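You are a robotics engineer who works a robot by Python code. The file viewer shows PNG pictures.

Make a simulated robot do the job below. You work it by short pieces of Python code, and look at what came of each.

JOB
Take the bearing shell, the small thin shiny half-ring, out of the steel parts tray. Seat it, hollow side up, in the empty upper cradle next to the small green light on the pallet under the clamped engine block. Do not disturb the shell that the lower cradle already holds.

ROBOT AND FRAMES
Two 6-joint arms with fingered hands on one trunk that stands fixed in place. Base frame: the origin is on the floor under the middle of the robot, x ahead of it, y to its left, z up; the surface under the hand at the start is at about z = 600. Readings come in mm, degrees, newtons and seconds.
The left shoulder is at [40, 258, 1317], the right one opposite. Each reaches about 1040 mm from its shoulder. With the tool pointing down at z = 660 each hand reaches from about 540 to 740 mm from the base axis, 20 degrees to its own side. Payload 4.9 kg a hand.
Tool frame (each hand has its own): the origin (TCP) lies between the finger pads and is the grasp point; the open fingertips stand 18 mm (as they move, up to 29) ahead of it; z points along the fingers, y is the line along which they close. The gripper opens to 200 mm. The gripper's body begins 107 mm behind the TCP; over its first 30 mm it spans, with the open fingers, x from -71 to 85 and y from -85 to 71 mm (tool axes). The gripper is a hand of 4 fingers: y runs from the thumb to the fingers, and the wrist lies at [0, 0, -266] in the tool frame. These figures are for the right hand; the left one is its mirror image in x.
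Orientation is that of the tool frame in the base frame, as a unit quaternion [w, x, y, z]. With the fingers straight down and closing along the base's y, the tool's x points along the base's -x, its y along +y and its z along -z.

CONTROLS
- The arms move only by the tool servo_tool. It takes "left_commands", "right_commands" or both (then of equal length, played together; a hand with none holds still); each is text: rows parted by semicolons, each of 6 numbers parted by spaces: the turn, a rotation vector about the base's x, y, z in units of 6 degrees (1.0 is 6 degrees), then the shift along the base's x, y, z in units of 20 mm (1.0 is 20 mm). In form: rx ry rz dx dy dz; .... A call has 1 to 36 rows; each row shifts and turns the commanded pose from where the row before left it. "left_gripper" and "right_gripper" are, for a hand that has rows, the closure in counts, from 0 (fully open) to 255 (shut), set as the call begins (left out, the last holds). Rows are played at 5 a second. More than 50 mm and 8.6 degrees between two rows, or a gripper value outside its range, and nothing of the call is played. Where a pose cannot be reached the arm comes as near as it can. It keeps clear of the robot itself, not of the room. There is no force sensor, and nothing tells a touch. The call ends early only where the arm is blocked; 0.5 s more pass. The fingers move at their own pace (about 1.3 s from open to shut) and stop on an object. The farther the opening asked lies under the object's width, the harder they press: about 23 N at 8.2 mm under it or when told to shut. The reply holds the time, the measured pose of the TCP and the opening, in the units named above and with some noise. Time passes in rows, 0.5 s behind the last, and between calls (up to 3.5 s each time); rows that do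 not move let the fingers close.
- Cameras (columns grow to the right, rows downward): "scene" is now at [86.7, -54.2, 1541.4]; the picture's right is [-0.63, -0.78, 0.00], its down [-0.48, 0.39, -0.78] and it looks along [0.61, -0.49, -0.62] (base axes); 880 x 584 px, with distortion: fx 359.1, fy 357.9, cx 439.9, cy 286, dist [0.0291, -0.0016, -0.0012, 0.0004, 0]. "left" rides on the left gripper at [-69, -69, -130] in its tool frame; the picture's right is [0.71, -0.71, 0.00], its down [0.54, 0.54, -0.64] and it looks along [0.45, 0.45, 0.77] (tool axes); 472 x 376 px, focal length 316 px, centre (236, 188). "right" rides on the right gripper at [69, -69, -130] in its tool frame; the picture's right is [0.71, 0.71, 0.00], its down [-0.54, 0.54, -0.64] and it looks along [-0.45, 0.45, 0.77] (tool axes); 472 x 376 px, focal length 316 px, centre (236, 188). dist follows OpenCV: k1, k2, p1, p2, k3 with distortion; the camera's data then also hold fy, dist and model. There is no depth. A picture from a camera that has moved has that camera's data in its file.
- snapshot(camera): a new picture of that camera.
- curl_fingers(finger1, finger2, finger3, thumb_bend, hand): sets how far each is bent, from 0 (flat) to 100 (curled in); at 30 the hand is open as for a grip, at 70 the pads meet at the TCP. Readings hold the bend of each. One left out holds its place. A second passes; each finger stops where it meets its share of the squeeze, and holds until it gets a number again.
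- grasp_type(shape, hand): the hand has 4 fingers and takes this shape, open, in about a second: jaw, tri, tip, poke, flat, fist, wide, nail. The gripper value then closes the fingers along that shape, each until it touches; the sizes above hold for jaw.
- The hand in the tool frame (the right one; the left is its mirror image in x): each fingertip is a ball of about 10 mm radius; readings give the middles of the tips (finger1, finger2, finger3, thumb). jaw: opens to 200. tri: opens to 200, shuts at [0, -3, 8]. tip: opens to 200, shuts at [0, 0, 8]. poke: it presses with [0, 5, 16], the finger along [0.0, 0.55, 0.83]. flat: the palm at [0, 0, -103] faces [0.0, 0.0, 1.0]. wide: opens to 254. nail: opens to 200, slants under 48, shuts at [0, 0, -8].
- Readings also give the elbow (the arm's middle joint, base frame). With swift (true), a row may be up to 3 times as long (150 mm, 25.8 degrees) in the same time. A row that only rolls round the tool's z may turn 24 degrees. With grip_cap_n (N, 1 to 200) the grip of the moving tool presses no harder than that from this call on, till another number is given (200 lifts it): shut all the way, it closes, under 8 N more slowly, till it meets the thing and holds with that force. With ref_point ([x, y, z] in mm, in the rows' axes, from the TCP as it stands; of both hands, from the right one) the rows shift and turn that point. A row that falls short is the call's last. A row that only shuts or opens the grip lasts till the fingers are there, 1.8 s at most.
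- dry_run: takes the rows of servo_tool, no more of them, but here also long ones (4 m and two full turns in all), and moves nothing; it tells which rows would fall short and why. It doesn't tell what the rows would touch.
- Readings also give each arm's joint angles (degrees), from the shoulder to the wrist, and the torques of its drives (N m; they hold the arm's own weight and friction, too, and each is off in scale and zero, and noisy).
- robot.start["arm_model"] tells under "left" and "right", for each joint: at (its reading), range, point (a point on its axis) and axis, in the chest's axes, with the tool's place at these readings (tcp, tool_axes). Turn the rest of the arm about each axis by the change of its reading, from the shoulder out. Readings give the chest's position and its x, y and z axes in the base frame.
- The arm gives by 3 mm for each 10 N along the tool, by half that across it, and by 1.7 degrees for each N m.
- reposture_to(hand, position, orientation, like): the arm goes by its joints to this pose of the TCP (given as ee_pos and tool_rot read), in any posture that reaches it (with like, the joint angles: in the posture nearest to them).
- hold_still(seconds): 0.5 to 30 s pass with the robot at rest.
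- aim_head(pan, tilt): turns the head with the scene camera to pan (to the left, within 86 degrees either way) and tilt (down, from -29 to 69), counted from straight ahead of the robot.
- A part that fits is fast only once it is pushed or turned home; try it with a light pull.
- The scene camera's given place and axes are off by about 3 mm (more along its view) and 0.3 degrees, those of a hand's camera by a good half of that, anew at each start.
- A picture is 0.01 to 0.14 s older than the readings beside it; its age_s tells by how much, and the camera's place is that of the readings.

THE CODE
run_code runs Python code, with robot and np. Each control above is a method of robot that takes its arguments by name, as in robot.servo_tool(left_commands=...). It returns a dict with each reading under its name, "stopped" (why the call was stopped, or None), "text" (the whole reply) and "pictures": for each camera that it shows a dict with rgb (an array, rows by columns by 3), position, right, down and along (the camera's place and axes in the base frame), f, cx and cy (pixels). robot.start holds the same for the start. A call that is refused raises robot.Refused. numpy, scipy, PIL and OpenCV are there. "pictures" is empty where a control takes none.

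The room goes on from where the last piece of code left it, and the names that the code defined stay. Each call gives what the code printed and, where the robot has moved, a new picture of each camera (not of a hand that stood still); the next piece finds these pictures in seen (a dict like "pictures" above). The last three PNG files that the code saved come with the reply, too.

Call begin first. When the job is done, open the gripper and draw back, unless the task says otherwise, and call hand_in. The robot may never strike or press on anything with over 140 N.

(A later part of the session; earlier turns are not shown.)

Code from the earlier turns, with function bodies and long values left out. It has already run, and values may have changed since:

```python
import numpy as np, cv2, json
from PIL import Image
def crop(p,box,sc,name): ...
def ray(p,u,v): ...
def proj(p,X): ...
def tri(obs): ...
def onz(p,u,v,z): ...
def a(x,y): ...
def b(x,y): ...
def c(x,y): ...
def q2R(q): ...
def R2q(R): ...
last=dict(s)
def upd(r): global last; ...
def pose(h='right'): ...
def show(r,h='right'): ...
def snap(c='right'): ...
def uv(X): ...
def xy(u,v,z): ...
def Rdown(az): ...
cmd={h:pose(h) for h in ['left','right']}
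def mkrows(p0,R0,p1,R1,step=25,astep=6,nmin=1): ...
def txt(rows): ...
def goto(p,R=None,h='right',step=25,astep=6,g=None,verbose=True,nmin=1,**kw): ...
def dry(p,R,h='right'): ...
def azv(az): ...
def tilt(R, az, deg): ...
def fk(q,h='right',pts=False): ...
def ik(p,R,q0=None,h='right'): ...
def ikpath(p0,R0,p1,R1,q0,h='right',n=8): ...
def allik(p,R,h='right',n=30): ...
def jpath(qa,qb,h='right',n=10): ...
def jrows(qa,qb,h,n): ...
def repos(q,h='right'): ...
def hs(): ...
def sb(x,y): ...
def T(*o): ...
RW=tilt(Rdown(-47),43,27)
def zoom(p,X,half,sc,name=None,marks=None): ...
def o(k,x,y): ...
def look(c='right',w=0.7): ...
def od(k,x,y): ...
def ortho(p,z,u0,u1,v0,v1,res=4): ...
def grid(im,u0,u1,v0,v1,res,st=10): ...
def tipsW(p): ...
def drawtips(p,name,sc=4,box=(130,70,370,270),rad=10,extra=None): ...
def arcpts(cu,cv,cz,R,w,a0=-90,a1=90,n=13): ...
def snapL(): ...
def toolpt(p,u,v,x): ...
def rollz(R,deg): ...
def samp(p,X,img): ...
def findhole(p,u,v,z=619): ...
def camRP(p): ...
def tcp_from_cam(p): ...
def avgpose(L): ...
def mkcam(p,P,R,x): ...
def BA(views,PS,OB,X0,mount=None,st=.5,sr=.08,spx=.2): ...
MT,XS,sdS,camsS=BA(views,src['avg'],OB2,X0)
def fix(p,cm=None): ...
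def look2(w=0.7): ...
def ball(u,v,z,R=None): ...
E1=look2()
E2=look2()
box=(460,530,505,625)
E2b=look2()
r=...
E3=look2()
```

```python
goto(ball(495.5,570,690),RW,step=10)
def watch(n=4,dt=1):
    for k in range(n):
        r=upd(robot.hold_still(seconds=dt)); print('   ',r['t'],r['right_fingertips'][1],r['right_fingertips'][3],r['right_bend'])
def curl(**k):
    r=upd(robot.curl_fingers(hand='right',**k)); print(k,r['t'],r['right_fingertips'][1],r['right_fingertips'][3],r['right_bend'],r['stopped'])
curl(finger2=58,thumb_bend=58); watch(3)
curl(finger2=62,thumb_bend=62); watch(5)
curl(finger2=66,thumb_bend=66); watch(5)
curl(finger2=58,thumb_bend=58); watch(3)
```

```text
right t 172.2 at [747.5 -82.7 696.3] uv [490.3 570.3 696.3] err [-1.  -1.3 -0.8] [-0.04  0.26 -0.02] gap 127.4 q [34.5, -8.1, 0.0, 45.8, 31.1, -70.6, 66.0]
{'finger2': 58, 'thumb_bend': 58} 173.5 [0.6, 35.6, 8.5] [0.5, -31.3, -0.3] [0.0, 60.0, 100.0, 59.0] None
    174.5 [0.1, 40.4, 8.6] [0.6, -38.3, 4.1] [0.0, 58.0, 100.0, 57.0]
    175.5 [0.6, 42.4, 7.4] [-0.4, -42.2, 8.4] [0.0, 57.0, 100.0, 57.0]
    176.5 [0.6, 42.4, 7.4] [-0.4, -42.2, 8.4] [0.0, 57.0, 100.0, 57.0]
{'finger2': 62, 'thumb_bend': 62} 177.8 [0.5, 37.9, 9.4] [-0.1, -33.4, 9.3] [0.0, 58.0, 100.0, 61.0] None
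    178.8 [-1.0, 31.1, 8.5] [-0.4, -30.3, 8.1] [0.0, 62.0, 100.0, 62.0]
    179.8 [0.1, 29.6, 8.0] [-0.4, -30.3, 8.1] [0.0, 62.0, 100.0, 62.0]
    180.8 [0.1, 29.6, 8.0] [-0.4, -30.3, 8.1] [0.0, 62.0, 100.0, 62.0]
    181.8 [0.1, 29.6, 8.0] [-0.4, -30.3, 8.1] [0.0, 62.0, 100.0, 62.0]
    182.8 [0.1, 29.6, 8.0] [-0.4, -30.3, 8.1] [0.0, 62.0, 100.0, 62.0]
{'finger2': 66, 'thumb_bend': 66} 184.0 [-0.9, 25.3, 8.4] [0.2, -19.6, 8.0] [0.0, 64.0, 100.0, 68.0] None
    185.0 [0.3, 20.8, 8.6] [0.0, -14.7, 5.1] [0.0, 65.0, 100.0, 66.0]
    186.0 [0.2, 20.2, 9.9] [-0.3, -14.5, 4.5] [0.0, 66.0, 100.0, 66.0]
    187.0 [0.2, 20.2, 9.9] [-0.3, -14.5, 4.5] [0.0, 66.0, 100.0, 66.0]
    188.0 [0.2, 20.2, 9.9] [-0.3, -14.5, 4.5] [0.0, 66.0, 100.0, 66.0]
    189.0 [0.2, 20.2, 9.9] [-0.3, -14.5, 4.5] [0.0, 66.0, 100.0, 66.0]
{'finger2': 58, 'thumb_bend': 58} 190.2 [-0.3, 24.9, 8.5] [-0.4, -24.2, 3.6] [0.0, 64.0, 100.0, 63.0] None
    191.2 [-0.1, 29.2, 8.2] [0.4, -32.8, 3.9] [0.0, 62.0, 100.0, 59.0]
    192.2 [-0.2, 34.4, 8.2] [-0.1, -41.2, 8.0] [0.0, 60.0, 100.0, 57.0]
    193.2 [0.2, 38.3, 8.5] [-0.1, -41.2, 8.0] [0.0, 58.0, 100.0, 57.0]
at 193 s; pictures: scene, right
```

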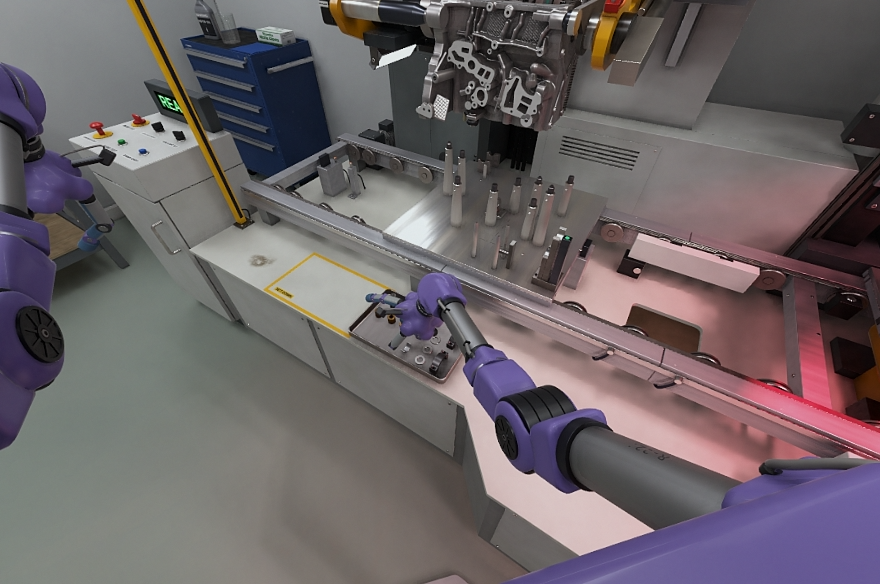

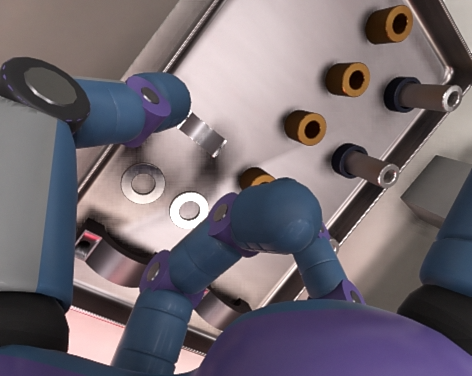

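```python
r=upd(robot.servo_tool(right_commands='0 0 0 0 0 0',grip_cap_n=10)); watch(1)
curl(finger2=62,thumb_bend=62); watch(4)
curl(finger2=66,thumb_bend=66); watch(4)
curl(finger2=58,thumb_bend=58); watch(4)
curl(finger2=61.5,thumb_bend=61.5); watch(4)
curl(finger2=63,thumb_bend=63); watch(3)
curl(finger2=64.5,thumb_bend=64.5); watch(3)
curl(finger2=58,thumb_bend=58); watch(4)
```

```text
194.6 [-0.2, 42.2, 8.9] [-0.1, -41.2, 8.0] [0.0, 57.0, 100.0, 57.0]
{'finger2': 62, 'thumb_bend': 62} 195.9 [0.5, 31.6, 8.9] [0.9, -30.1, 7.9] [0.0, 61.0, 100.0, 62.0] None
    196.9 [-0.2, 30.3, 8.3] [0.5, -30.0, 6.5] [0.0, 62.0, 100.0, 62.0]
    197.9 [-0.2, 30.3, 8.3] [-0.4, -24.2, 4.9] [0.0, 62.0, 100.0, 62.0]
    198.9 [-0.2, 30.3, 8.3] [-0.4, -24.2, 4.9] [0.0, 62.0, 100.0, 62.0]
    199.9 [-0.2, 30.3, 8.3] [-0.4, -24.2, 4.9] [0.0, 62.0, 100.0, 62.0]
{'finger2': 66, 'thumb_bend': 66} 201.1 [0.5, 21.9, 9.1] [0.6, -14.7, 4.8] [0.0, 65.0, 100.0, 66.0] None
    202.1 [-0.5, 20.2, 8.3] [0.6, -14.7, 4.8] [0.0, 66.0, 100.0, 66.0]
    203.1 [-0.5, 20.2, 8.3] [0.6, -14.7, 4.8] [0.0, 66.0, 100.0, 66.0]
    204.1 [-0.5, 20.2, 8.3] [0.6, -14.7, 4.8] [0.0, 66.0, 100.0, 66.0]
    205.1 [-0.5, 20.2, 8.3] [0.6, -14.7, 4.8] [0.0, 66.0, 100.0, 66.0]
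{'finger2': 58, 'thumb_bend': 58} 206.3 [0.0, 28.4, 8.3] [0.8, -31.8, 5.5] [0.0, 63.0, 100.0, 61.0] None
    207.3 [-0.1, 36.8, 8.0] [0.1, -42.5, 8.2] [0.0, 59.0, 100.0, 57.0]
    208.3 [0.4, 41.6, 7.7] [0.1, -42.5, 8.2] [0.0, 57.0, 100.0, 57.0]
    209.3 [0.4, 41.6, 7.7] [0.1, -42.5, 8.2] [0.0, 57.0, 100.0, 57.0]
    210.3 [0.4, 41.6, 7.7] [0.1, -42.5, 8.2] [0.0, 57.0, 100.0, 57.0]
{'finger2': 61.5, 'thumb_bend': 61.5} 211.2 [-0.5, 33.4, 9.0] [0.2, -31.9, 8.3] [0.0, 60.0, 100.0, 61.0] None
    212.2 [-0.5, 33.2, 8.7] [0.2, -31.9, 8.3] [0.0, 61.0, 100.0, 61.0]
    213.2 [-0.5, 33.2, 8.7] [0.2, -31.9, 8.3] [0.0, 61.0, 100.0, 61.0]
    214.2 [-0.5, 33.2, 8.7] [0.2, -31.9, 8.3] [0.0, 61.0, 100.0, 61.0]
    215.2 [-0.5, 33.2, 8.7] [0.2, -31.9, 8.3] [0.0, 61.0, 100.0, 61.0]
{'finger2': 63, 'thumb_bend': 63} 216.5 [0.1, 27.4, 7.7] [-0.3, -23.9, 5.2] [0.0, 63.0, 100.0, 63.0] None
    217.5 [0.1, 27.4, 7.7] [-0.6, -20.2, 2.7] [0.0, 63.0, 100.0, 64.0]
    218.5 [0.1, 27.4, 7.7] [-0.6, -20.2, 2.7] [0.0, 63.0, 100.0, 64.0]
    219.5 [0.1, 27.4, 7.7] [0.3, -20.4, 0.4] [0.0, 63.0, 100.0, 63.0]
{'finger2': 64.5, 'thumb_bend': 64.5} 220.8 [-0.2, 25.6, 8.6] [-0.6, -18.2, 1.8] [0.0, 64.0, 100.0, 65.0] None
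    221.8 [-0.2, 25.6, 8.6] [0.0, -16.9, 2.6] [0.0, 64.0, 100.0, 65.0]
    222.8 [-0.2, 25.6, 8.6] [0.3, -17.6, 0.7] [0.0, 64.0, 100.0, 64.0]
    223.8 [-0.2, 25.6, 8.6] [0.0, -17.6, 0.6] [0.0, 64.0, 100.0, 64.0]
{'finger2': 58, 'thumb_bend': 58} 225.1 [0.4, 33.2, 6.6] [0.5, -36.2, 5.0] [0.0, 61.0, 100.0, 57.0] None
    226.1 [0.3, 41.7, 8.2] [0.0, -43.8, 8.3] [0.0, 57.0, 100.0, 57.0]
    227.1 [0.3, 41.7, 8.2] [0.0, -43.8, 8.3] [0.0, 57.0, 100.0, 57.0]
    228.1 [0.3, 41.7, 8.2] [0.0, -43.8, 8.3] [0.0, 57.0, 100.0, 57.0]
    229.1 [0.3, 41.7, 8.2] [0.0, -43.8, 8.3] [0.0, 57.0, 100.0, 57.0]
at 229 s; pictures: scene
```

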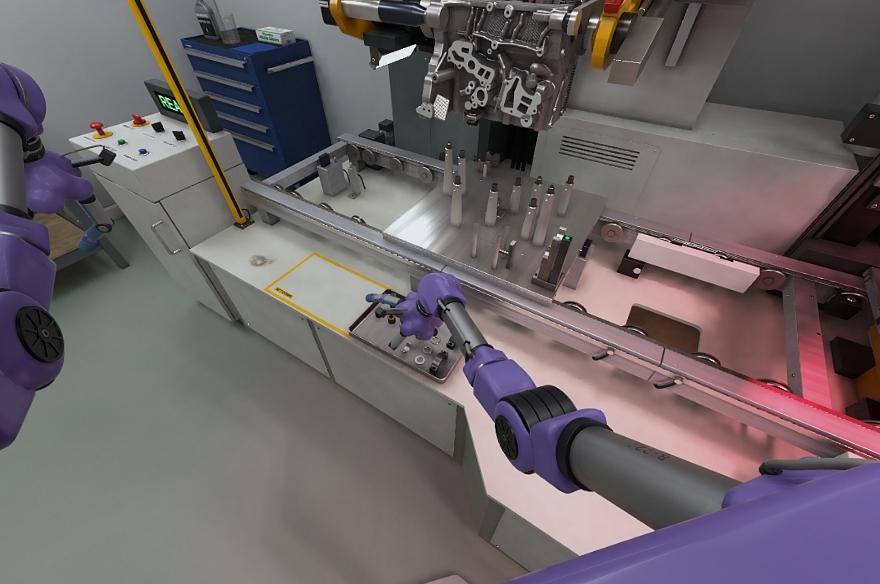

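```python
r=upd(robot.servo_tool(right_commands='0 0 0 0 0 0',grip_cap_n=10))
curl(finger2=62,thumb_bend=61); watch(5)
goto(ball(496.3,572.5,645),RW,step=8)
goto(ball(496.3,572.5,634),RW,step=4)
E4=look2(); show(last)
print(uv(tipsW(E4)[1]),uv(tipsW(E4)[3]),'cam',uv(E4['position']))
def bushchk(p):
    out=[]
    for (u,v) in [(552.1,634.5),(603.1,637.0)]:
        f=findhole(p,u,v,626.6)
        if f: out.append(uv(f[0])[:2]-[u,v])
    print('bush offsets',np.round(out,1).tolist())
bushchk(E4)
box=(460,530,505,625)
Image.fromarray(np.hstack([grid(ortho(E4,z,*box,res=8),*box,8) for z in (621,634)])).save('a.png')
```

```text
{'finger2': 62, 'thumb_bend': 61} 230.6 [0.6, 33.1, 8.5] [0.0, -32.7, 7.6] [0.0, 61.0, 100.0, 61.0] None
    231.6 [-0.7, 30.2, 7.7] [0.0, -32.7, 7.6] [0.0, 62.0, 100.0, 61.0]
    232.6 [-0.7, 30.2, 7.7] [0.0, -32.7, 7.6] [0.0, 62.0, 100.0, 61.0]
    233.6 [-0.7, 30.2, 7.7] [0.0, -32.7, 7.6] [0.0, 62.0, 100.0, 61.0]
    234.6 [-0.7, 30.2, 7.7] [0.0, -32.7, 7.6] [0.0, 62.0, 100.0, 61.0]
    235.6 [-0.7, 30.2, 7.7] [0.0, -32.7, 7.6] [0.0, 62.0, 100.0, 61.0]
right t 237.2 at [749.9 -85.4 652.1] uv [490.2 573.9 652.1] err [-0.9 -2.7 -0. ] [-0.04  0.26 -0.02] gap 130.5 q [39.8, -7.2, 0.0, 30.3, 30.2, -58.5, 59.1]
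right t 238.2 at [751.5 -84.  640.3] uv [492.3 574.  640.3] err [ 0.7 -1.3 -0.8] [-0.04  0.26 -0.02] gap 130.5 q [42.7, -7.1, 0.0, 23.3, 30.1, -53.9, 56.3]
t 238.9 stopped None pos [751.4, -84.1, 640.4] rot [-0.086, 0.905, 0.356, 0.215] gap 130.5 bend [0.0, 62.0, 100.0, 61.0]
  tips [[139.0, 0.0, -10.2], [-0.7, 30.2, 7.7], [26.0, 0.3, -56.4], [0.0, -32.7, 7.6]]
  q [42.7, -7.1, 0.0, 23.4, 30.1, -53.9, 56.3] elbow [316.3, -211.5, 1067.9] tau [33.76, -5.1, 1.64, 15.11, 0.68, 0.71, -0.07]
[494.9 604.  633.4] [495.5 541.1 633.9] cam [494.7 507.1 787.7]
bush offsets [[0.4, 1.1], [0.9, 1.2]]
at 239 s; pictures: scene, right, a.png
```

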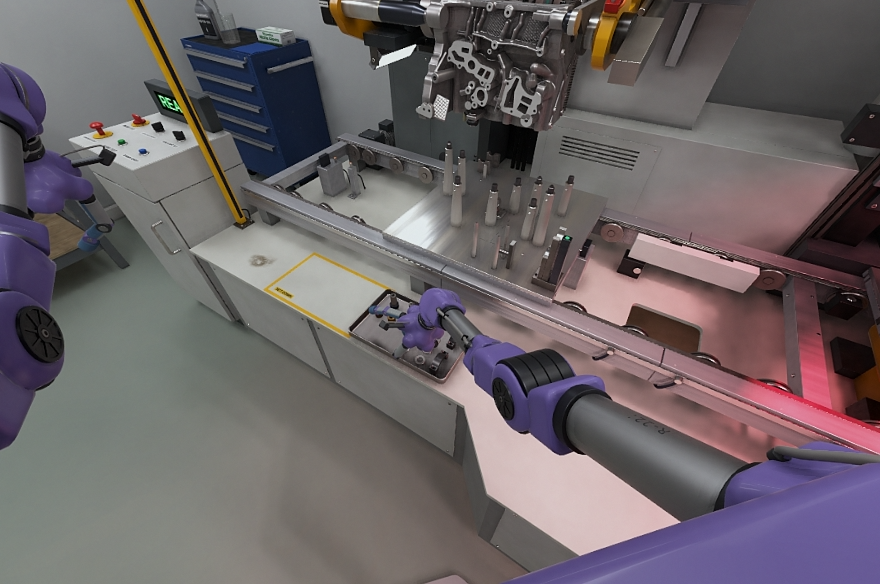

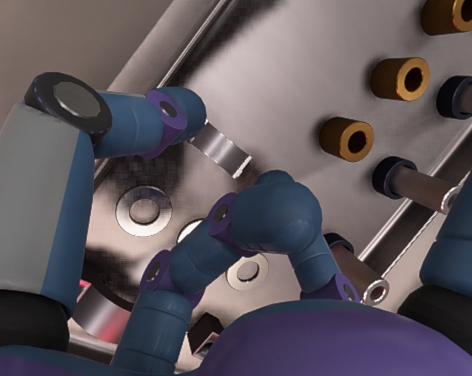

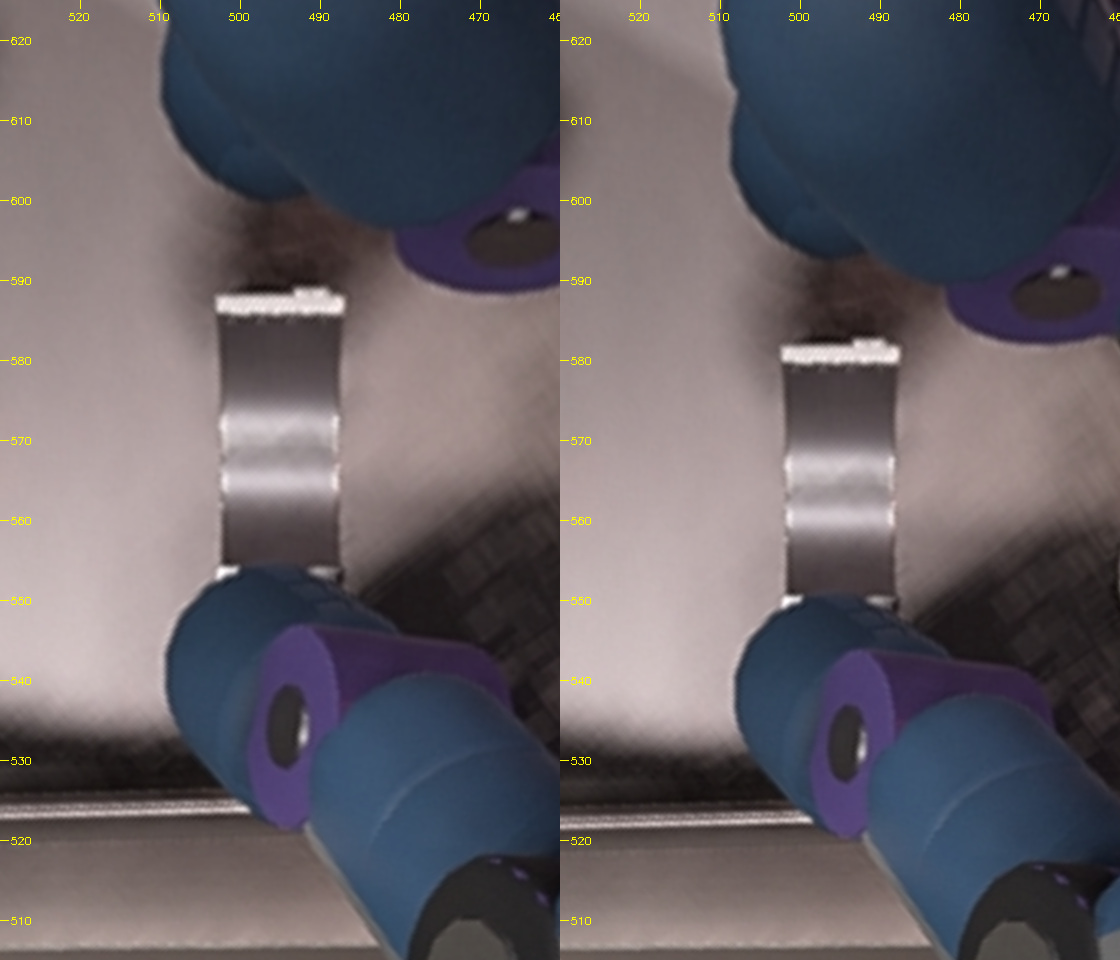

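```python
for z in (628,624,621.5):
    goto(ball(496.0,572.8,z),RW,step=3); print(last['right_fingertips'],last['right_joint torques'])
E5=look2(); show(last)
print(uv(tipsW(E5)[1]),uv(tipsW(E5)[3]),'cam',uv(E5['position'])); bushchk(E5)
Image.fromarray(np.hstack([grid(ortho(E5,621,*box,res=8),*box,8),np.array(Image.fromarray(drawtips(E5,None,6,box=(160,80,300,240))))])).save('a.png')
```

```text
right t 239.7 at [751.4 -84.3 634. ] uv [492.  574.1 634. ] err [ 0.7 -1.2 -1.1] [-0.13  0.25 -0.19] gap 130.5 q [44.9, -7.0, 0.0, 18.3, 30.2, -50.7, 54.3]
[[139.0, 0.0, -10.2], [-0.7, 30.2, 7.7], [26.0, 0.3, -56.4], [0.0, -32.7, 7.6]] [34.2, -4.38, 1.65, 15.34, 0.67, 0.78, -0.08]
right t 240.6 at [751.1 -83.5 630.7] uv [492.4 573.3 630.7] err [ 0.4 -0.4 -0.4] [-0.09  0.15 -0.2 ] gap 130.5 q [46.5, -7.0, 0.0, 14.8, 30.2, -48.4, 52.9]
[[139.0, 0.0, -10.2], [-0.7, 28.9, 7.6], [26.0, 0.3, -56.4], [0.0, -32.7, 7.6]] [33.52, -5.25, 1.58, 14.53, 0.49, 0.61, -0.01]
right t 241.1 at [750.8 -84.2 629.5] uv [491.7 573.6 629.5] err [ 0.1 -1.1  0.9] [-0.29  0.07 -0.25] gap 130.4 q [48.4, -7.0, 0.0, 10.9, 30.4, -45.9, 51.3]
[[139.0, 0.0, -10.2], [-0.7, 28.9, 7.6], [26.0, 0.3, -56.4], [-0.6, -32.1, 7.8]] [33.26, -4.12, 1.62, 12.53, 0.33, 0.59, -0.04]
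t 241.8 stopped None pos [750.9, -84.2, 629.4] rot [-0.082, 0.906, 0.355, 0.216] gap 130.4 bend [0.0, 62.0, 100.0, 61.0]
  tips [[139.0, 0.0, -10.2], [0.1, 29.2, 8.0], [26.0, 0.3, -56.4], [-0.6, -32.1, 7.8]]
  q [48.5, -7.0, 0.0, 10.9, 30.2, -45.8, 51.3] elbow [340.3, -207.7, 1098.7] tau [33.14, -3.77, 1.53, 12.51, 0.6, 0.5, -0.03]
[495.9 602.2 622.2] [495.3 540.9 621.8] cam [495.  505.8 776. ]
bush offsets [[-0.2, -0.1], [-0.2, 0.0]]
at 242 s; pictures: scene, right, a.png
```

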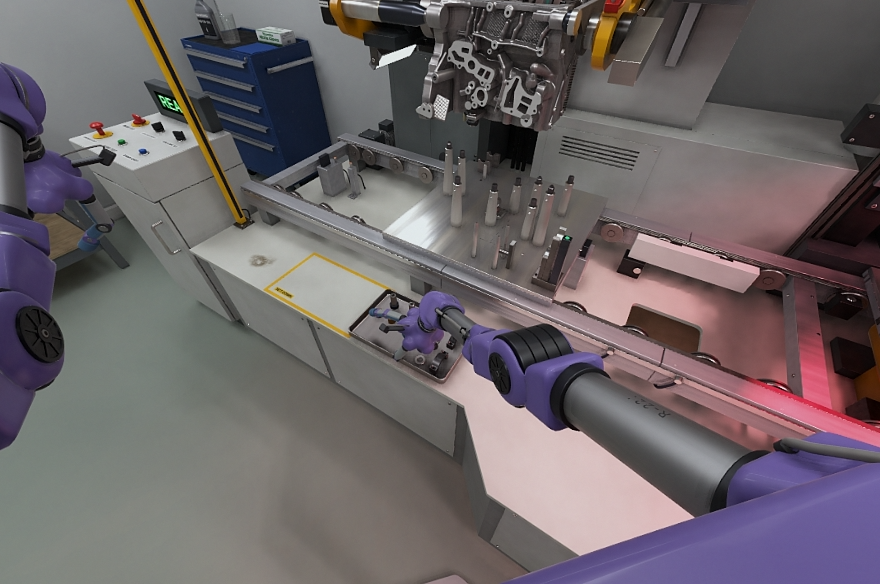

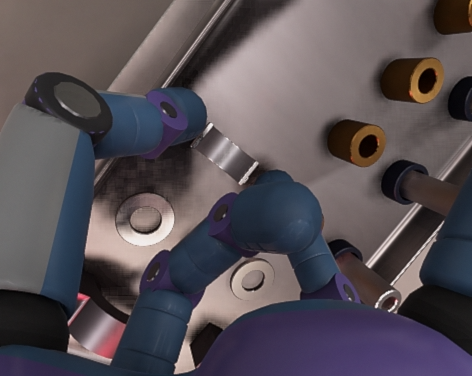

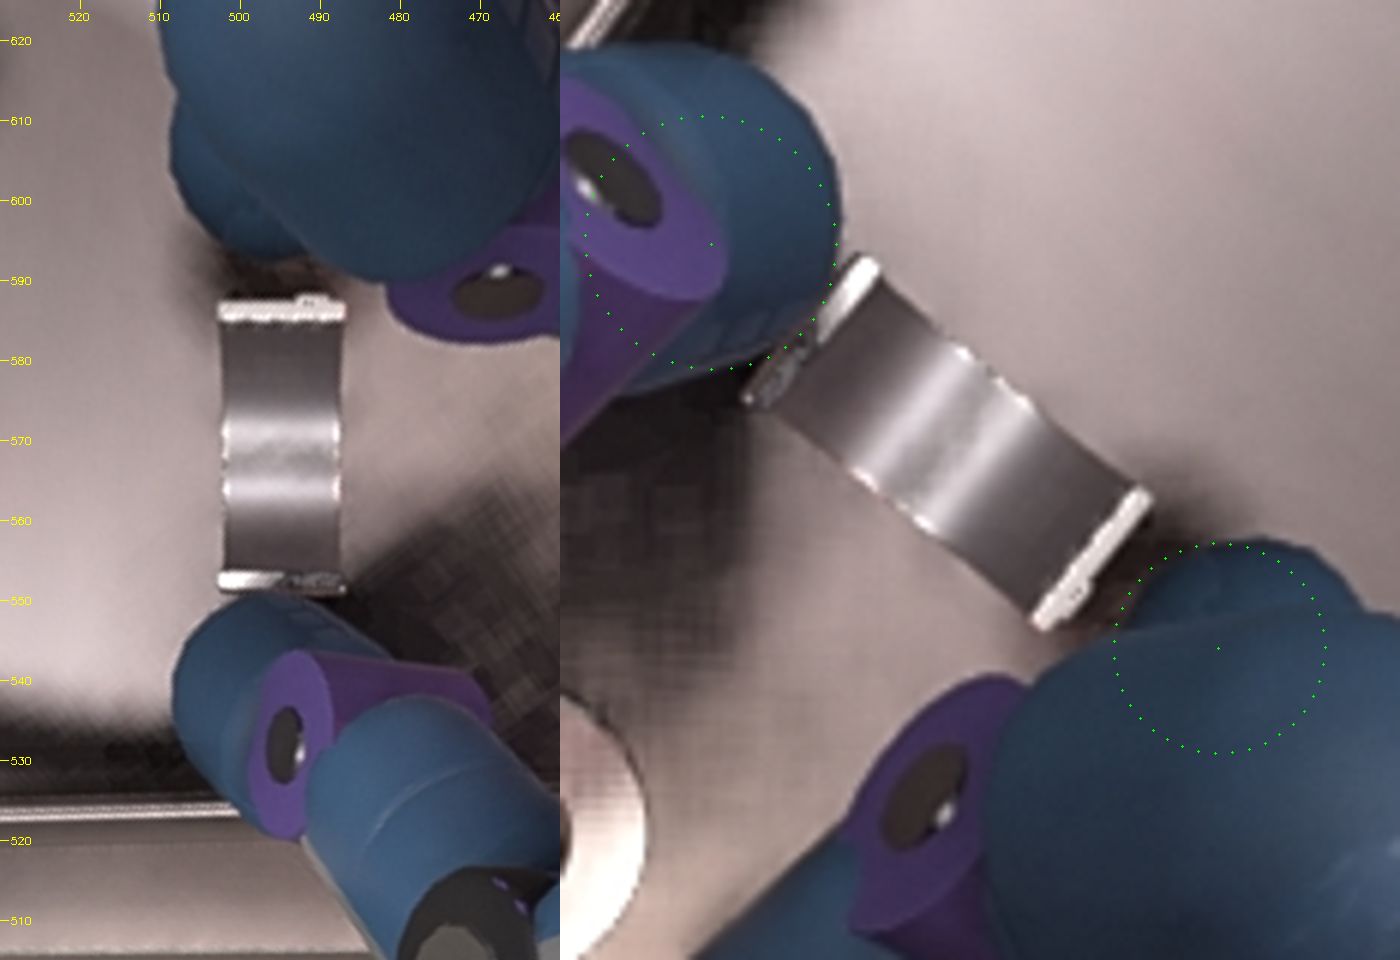

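```python
r=upd(robot.servo_tool(right_commands='0 0 0 0 0 0',grip_cap_n=6))
curl(finger2=72); watch(5)
E6=look2(); show(last)
print(uv(tipsW(E6)[1]),uv(tipsW(E6)[3]),'cam',uv(E6['position'])); bushchk(E6)
Image.fromarray(np.hstack([grid(ortho(E6,621,*box,res=8),*box,8),np.array(Image.fromarray(drawtips(E6,None,6,box=(160,80,300,240))))])).save('a.png')
```

```text
{'finger2': 72} 243.8 [0.8, 26.0, 7.6] [-0.2, -32.6, 8.3] [0.0, 63.0, 100.0, 61.0] None
    244.8 [0.8, 26.0, 7.6] [-0.4, -30.9, 8.0] [0.0, 63.0, 100.0, 61.0]
    245.8 [0.8, 26.0, 7.6] [-0.4, -30.9, 8.0] [0.0, 63.0, 100.0, 62.0]
    246.8 [0.8, 26.0, 7.6] [0.2, -30.3, 5.9] [0.0, 63.0, 100.0, 61.0]
    247.8 [-1.3, 25.6, 9.3] [0.1, -25.8, 1.6] [0.0, 64.0, 100.0, 61.0]
    248.8 [-1.3, 25.6, 9.3] [0.1, -23.7, 1.4] [0.0, 64.0, 100.0, 62.0]
t 249.5 stopped None pos [749.4, -83.0, 628.2] rot [-0.085, 0.906, 0.355, 0.215] gap 127.7 bend [0.0, 64.0, 100.0, 62.0]
  tips [[139.0, 0.0, -10.2], [-1.3, 25.6, 9.3], [26.0, 0.3, -56.4], [0.1, -23.7, 1.4]]
  q [48.6, -6.9, 0.0, 10.4, 30.6, -45.8, 51.0] elbow [339.7, -211.9, 1098.3] tau [34.95, -4.78, 1.65, 14.0, 0.61, 0.68, -0.07]
[495.3 598.  619.7] [493.1 548.7 627.4] cam [495.  505.7 775.7]
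bush offsets [[0.9, 0.5], [1.0, 0.6]]
at 250 s; pictures: scene, a.png
```

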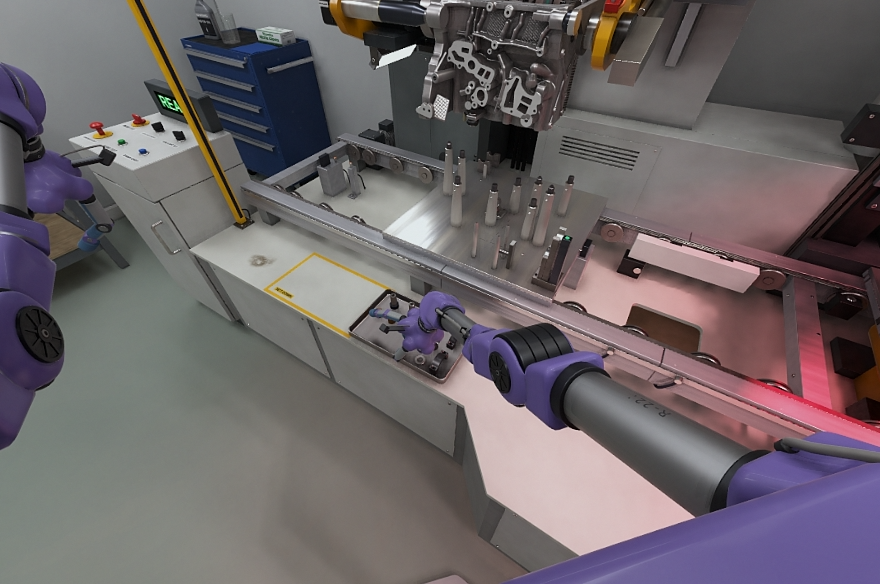

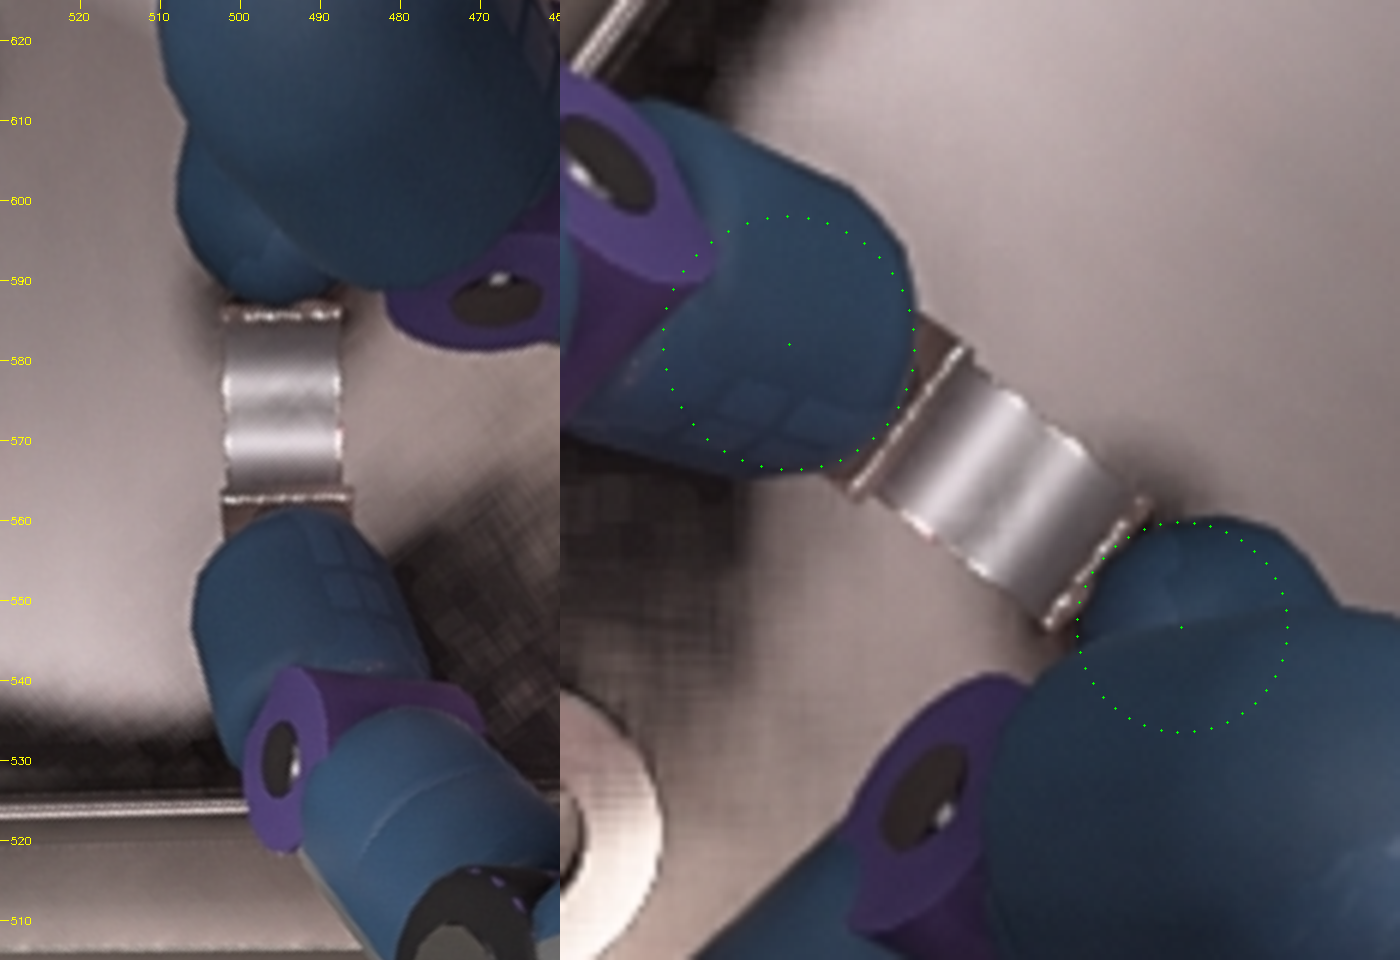

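```python
curl(finger2=62.5,thumb_bend=60.5); watch(3)
E7=look2()
def view(p,z=621,name='a.png',box=(460,530,505,625)):
    Image.fromarray(np.hstack([grid(ortho(p,z,*box,res=8),*box,8),drawtips(p,None,6,box=(160,80,300,240))])).save(name)
view(E7); print(last['left_fingertips'])
```

```text
{'finger2': 62.5, 'thumb_bend': 60.5} 251.0 [0.0, 30.0, 7.8] [0.3, -25.6, -1.0] [0.0, 62.0, 100.0, 60.0] None
    252.1 [0.4, 29.0, 6.9] [0.0, -26.2, -0.2] [0.0, 62.0, 100.0, 61.0]
    253.1 [0.4, 29.0, 6.9] [0.0, -26.2, -0.2] [0.0, 62.0, 100.0, 60.0]
    254.2 [0.4, 29.0, 6.9] [0.1, -25.9, -1.1] [0.0, 62.0, 100.0, 59.0]
[[-139.8, 0.5, -10.1], [0.1, 30.2, 8.0], [140.2, 0.0, -9.8], [-0.3, -29.7, 7.5]]
at 255 s; pictures: scene, a.png
```

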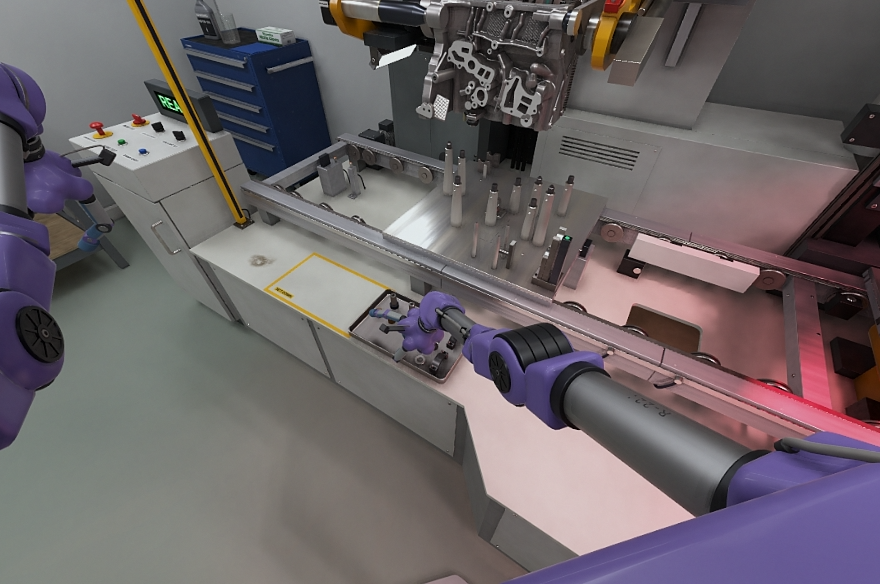

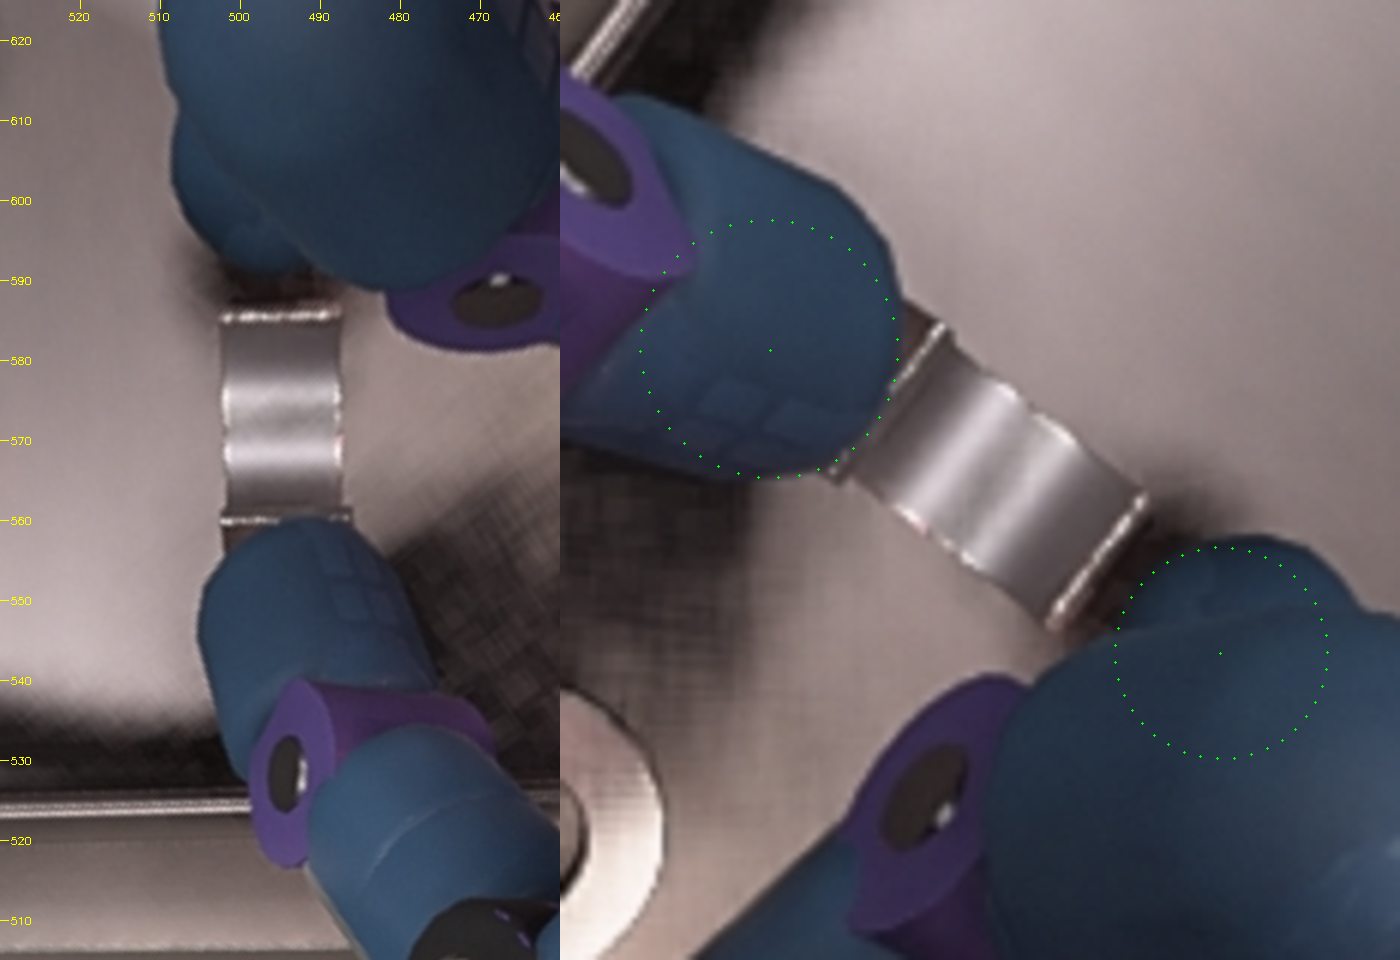

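```python
goto(ball(496,570,630),RW,step=2)
goto(ball(496,570,685),RW,step=8)
E8=look2(2); view(E8); bushchk(E8); show(last)
```

```text
right t 256.4 at [749.8 -81.6 636.1] uv [492.7 571.  636.1] err [ 1.  -0.5 -1. ] [-0.23  0.21 -0.21] gap 128.1 q [43.3, -7.2, 0.0, 21.5, 29.9, -52.4, 55.6]
right t 258.3 at [749.1 -80.2 692.6] uv [493.2 569.5 692.6] err [0.3 0.9 0.5] [ 0.    0.15 -0.03] gap 128.0 q [35.0, -8.1, 0.0, 44.4, 30.8, -69.5, 65.6]
bush offsets [[0.0, 0.3], [0.3, 0.3]]
t 260.3 stopped None pos [749.2, -80.4, 692.5] rot [-0.086, 0.905, 0.356, 0.216] gap 128.1 bend [0.0, 62.0, 100.0, 60.0]
  tips [[139.0, 0.0, -10.2], [0.4, 29.0, 6.9], [26.0, 0.3, -56.4], [-0.5, -26.1, -0.4]]
  q [35.0, -8.1, 0.0, 44.4, 30.9, -69.5, 65.5] elbow [278.6, -207.2, 1032.2] tau [32.5, -6.48, 1.67, 16.69, 0.75, 0.78, -0.06]
at 260 s; pictures: scene, right, a.png
```

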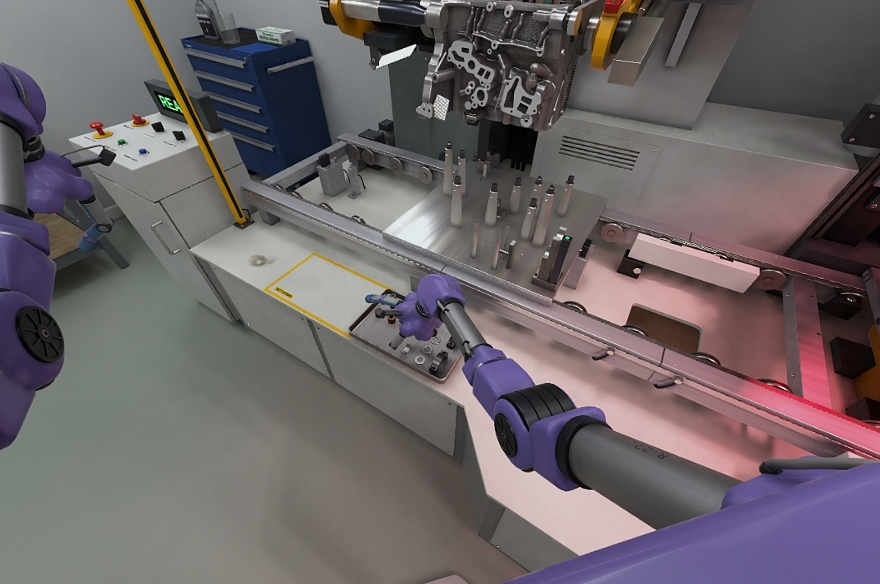

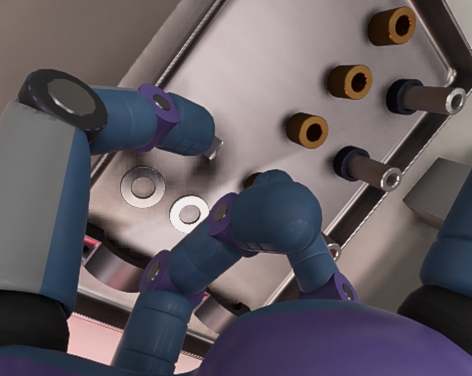

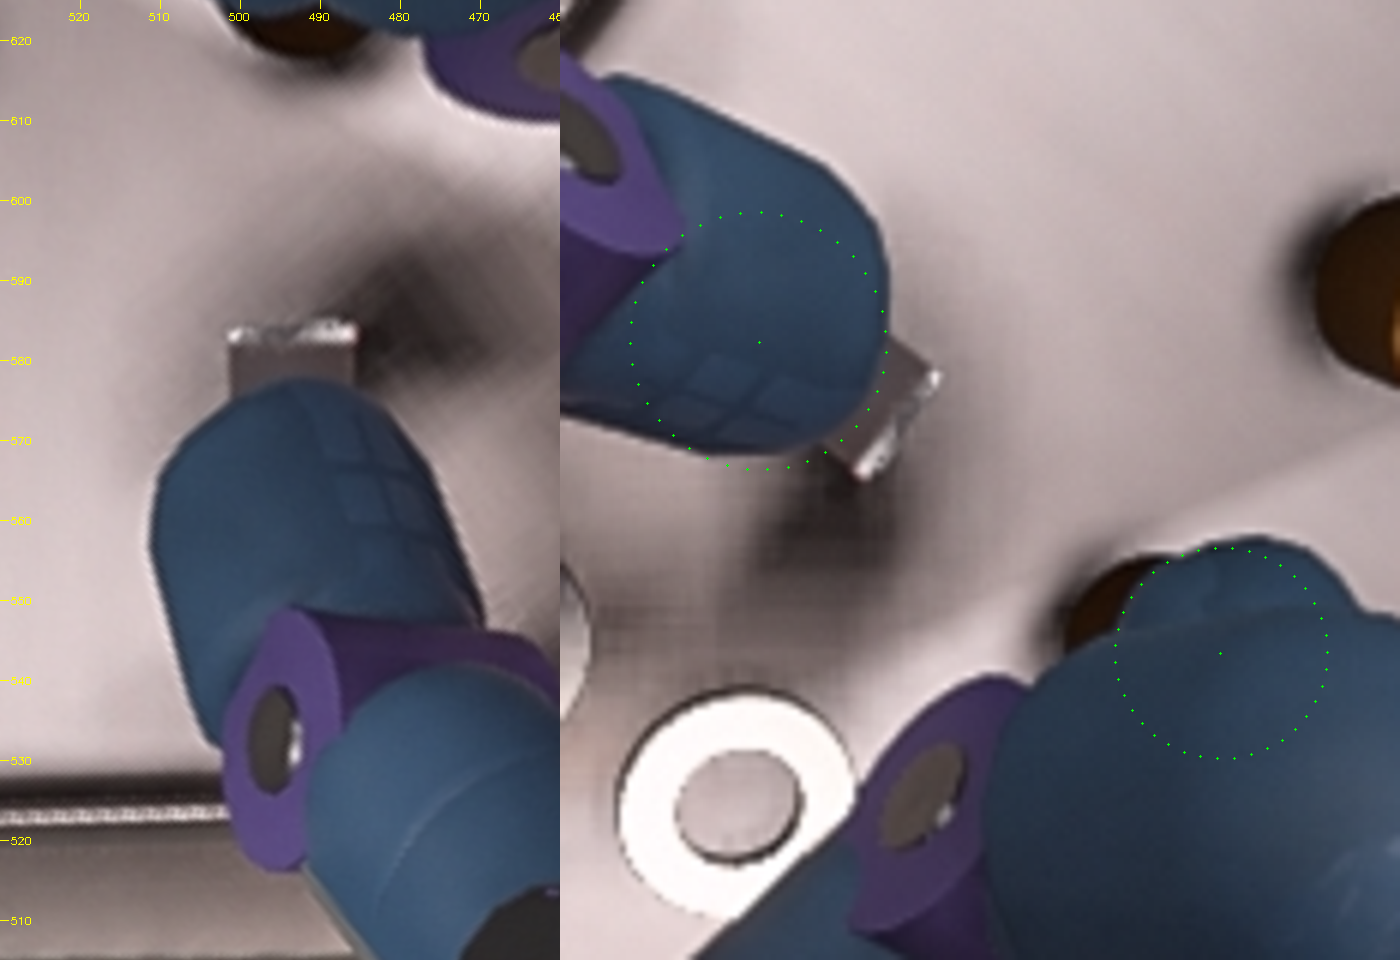

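```python
goto(xy(470,560,780),RW)
def watch(n=4,dt=1):
    for k in range(n):
        r=upd(robot.hold_still(seconds=dt)); print('   ',r['t'],r['right_fingertips'],r['right_bend'])
def curl(**k):
    r=upd(robot.curl_fingers(hand='right',**k)); print(k,r['t'],r['right_fingertips'],r['right_bend'],r['stopped'])
r=upd(robot.servo_tool(right_commands='0 0 0 0 0 0',grip_cap_n=25))
curl(finger2=35,thumb_bend=35); watch(1,4)
curl(finger3=35,finger1=35); watch(2,5)
r=upd(robot.servo_tool(right_commands='0 0 0 0 0 0',grip_cap_n=10))
print('thumb test without the tuck')
curl(finger2=63,thumb_bend=63); watch(4,3)
curl(finger2=35,thumb_bend=10); watch(1,6)
curl(finger2=100); watch(2,6)
curl(finger1=62,finger3=62); watch(4,3)
curl(finger1=64,finger3=64); watch(3,2)
curl(finger1=66,finger3=66); watch(3,2)
curl(finger1=61,finger3=61); watch(3,2)
```

```text
right t 261.6 at [726.  -91.  780.1] uv [468.9 561.7 780.1] err [ 0.3 -2.   0.1] [-0.08  0.12 -0.16] gap 128.1 q [27.6, -9.0, 0.0, 68.6, 35.8, -90.2, 75.9]
{'finger2': 35, 'thumb_bend': 35} 263.6 [[139.0, 0.0, -10.2], [-0.3, 69.5, 13.8], [26.0, 0.3, -56.4], [0.4, -100.0, 8.7]] [0.0, 45.0, 100.0, 37.0] None
    267.6 [[139.0, 0.0, -10.2], [-0.8, 97.1, 8.0], [26.0, 0.3, -56.4], [0.1, -101.0, 8.4]] [0.0, 35.0, 100.0, 36.0]
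{'finger3': 35, 'finger1': 35} 268.9 [[106.4, 0.1, 7.3], [-0.8, 97.1, 8.0], [9.2, 0.3, -24.4], [0.1, -101.0, 8.4]] [31.0, 35.0, 84.0, 36.0] None
    273.9 [[97.9, 0.1, 8.0], [-0.8, 97.1, 8.0], [-96.7, -0.2, 8.3], [0.2, -98.3, 8.3]] [35.0, 35.0, 35.0, 35.0]
    278.9 [[97.9, 0.1, 8.0], [-0.8, 97.1, 8.0], [-96.7, -0.2, 8.3], [0.2, -98.3, 8.3]] [35.0, 35.0, 35.0, 35.0]
thumb test without the tuck
{'finger2': 63, 'thumb_bend': 63} 280.4 [[97.9, 0.1, 8.0], [0.0, 76.9, 9.7], [-96.7, -0.2, 8.3], [0.4, -64.1, 12.4]] [35.0, 43.0, 35.0, 39.0] None
    283.4 [[97.9, 0.1, 8.0], [0.7, 33.4, 10.3], [-96.7, -0.2, 8.3], [-0.1, -27.6, 8.0]] [35.0, 60.0, 35.0, 63.0]
    286.4 [[97.9, 0.1, 8.0], [0.2, 27.8, 7.7], [-96.7, -0.2, 8.3], [-0.1, -27.6, 8.0]] [35.0, 63.0, 35.0, 63.0]
    289.4 [[97.9, 0.1, 8.0], [0.2, 27.8, 7.7], [-96.7, -0.2, 8.3], [-0.1, -27.6, 8.0]] [35.0, 63.0, 35.0, 63.0]
    292.4 [[97.9, 0.1, 8.0], [0.2, 27.8, 7.7], [-96.7, -0.2, 8.3], [-0.1, -27.6, 8.0]] [35.0, 63.0, 35.0, 63.0]
{'finger2': 35, 'thumb_bend': 10} 293.6 [[97.9, 0.1, 8.0], [-0.4, 46.9, 12.6], [-96.7, -0.2, 8.3], [0.4, -57.4, 13.9]] [35.0, 54.0, 35.0, 56.0] None
    299.6 [[97.9, 0.1, 8.0], [0.0, 97.4, 8.5], [-96.7, -0.2, 8.3], [0.1, -139.5, -9.6]] [35.0, 35.0, 35.0, 10.0]
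{'finger2': 100} 300.8 [[97.9, 0.1, 8.0], [0.1, 76.0, 10.8], [-96.7, -0.2, 8.3], [0.1, -139.5, -9.6]] [35.0, 43.0, 35.0, 10.0] None
    306.8 [[97.9, 0.1, 8.0], [-0.1, -17.2, -42.2], [-96.7, -0.2, 8.3], [0.1, -139.5, -9.6]] [35.0, 93.0, 35.0, 10.0]
    312.8 [[97.9, 0.1, 8.0], [-0.2, -25.7, -57.6], [-96.7, -0.2, 8.3], [0.1, -139.5, -9.6]] [35.0, 100.0, 35.0, 10.0]
{'finger1': 62, 'finger3': 62} 314.0 [[76.3, -0.4, 10.1], [-0.2, -25.7, -57.6], [-76.8, 0.5, 10.4], [0.1, -139.5, -9.6]] [43.0, 100.0, 43.0, 10.0] None
    317.0 [[37.1, -0.1, 9.8], [-0.2, -25.7, -57.6], [-34.4, -0.4, 8.6], [0.1, -139.5, -9.6]] [59.0, 100.0, 60.0, 10.0]
    320.0 [[31.0, 0.1, 9.7], [-0.2, -25.7, -57.6], [-29.4, -0.2, 8.2], [0.1, -139.5, -9.6]] [62.0, 100.0, 62.0, 10.0]
    323.0 [[31.0, 0.1, 9.7], [-0.2, -25.7, -57.6], [-29.4, -0.2, 8.2], [0.1, -139.5, -9.6]] [62.0, 100.0, 62.0, 10.0]
    326.0 [[31.0, 0.1, 9.7], [-0.2, -25.7, -57.6], [-29.4, -0.2, 8.2], [0.1, -139.5, -9.6]] [62.0, 100.0, 62.0, 10.0]
{'finger1': 64, 'finger3': 64} 326.8 [[24.7, 0.6, 9.5], [-0.2, -25.7, -57.6], [-24.8, -0.6, 8.1], [0.1, -139.5, -9.6]] [64.0, 100.0, 64.0, 10.0] None
    328.8 [[24.7, 0.6, 9.5], [-0.2, -25.7, -57.6], [-24.8, -0.6, 8.1], [0.1, -139.5, -9.6]] [64.0, 100.0, 64.0, 10.0]
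    330.8 [[24.7, 0.6, 9.5], [-0.2, -25.7, -57.6], [-24.8, -0.6, 8.1], [0.1, -139.5, -9.6]] [64.0, 100.0, 64.0, 10.0]
    332.8 [[24.7, 0.6, 9.5], [-0.2, -25.7, -57.6], [-24.8, -0.6, 8.1], [0.1, -139.5, -9.6]] [64.0, 100.0, 64.0, 10.0]
{'finger1': 66, 'finger3': 66} 333.7 [[20.5, -0.2, 8.2], [-0.2, -25.7, -57.6], [-19.9, -1.0, 7.8], [0.1, -139.5, -9.6]] [66.0, 100.0, 66.0, 10.0] None
    335.7 [[20.5, -0.2, 8.2], [-0.2, -25.7, -57.6], [-19.9, -1.0, 7.8], [0.1, -139.5, -9.6]] [66.0, 100.0, 66.0, 10.0]
    337.7 [[20.5, -0.2, 8.2], [-0.2, -25.7, -57.6], [-19.9, -1.0, 7.8], [0.1, -139.5, -9.6]] [66.0, 100.0, 66.0, 10.0]
    339.7 [[20.5, -0.2, 8.2], [-0.2, -25.7, -57.6], [-19.9, -1.0, 7.8], [0.1, -139.5, -9.6]] [66.0, 100.0, 66.0, 10.0]
{'finger1': 61, 'finger3': 61} 341.0 [[27.7, 1.0, 8.4], [-0.2, -25.7, -57.6], [-28.5, 0.4, 7.6], [0.1, -139.5, -9.6]] [63.0, 100.0, 63.0, 10.0] None
    343.0 [[31.7, 0.8, 7.8], [-0.2, -25.7, -57.6], [-32.2, 0.1, 7.3], [0.1, -139.5, -9.6]] [61.0, 100.0, 61.0, 10.0]
    345.0 [[31.7, 0.8, 7.8], [-0.2, -25.7, -57.6], [-32.2, 0.1, 7.3], [0.1, -139.5, -9.6]] [61.0, 100.0, 61.0, 10.0]
    347.0 [[31.7, 0.8, 7.8], [-0.2, -25.7, -57.6], [-32.2, 0.1, 7.3], [0.1, -139.5, -9.6]] [61.0, 100.0, 61.0, 10.0]
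at 347 s; pictures: scene, right
```

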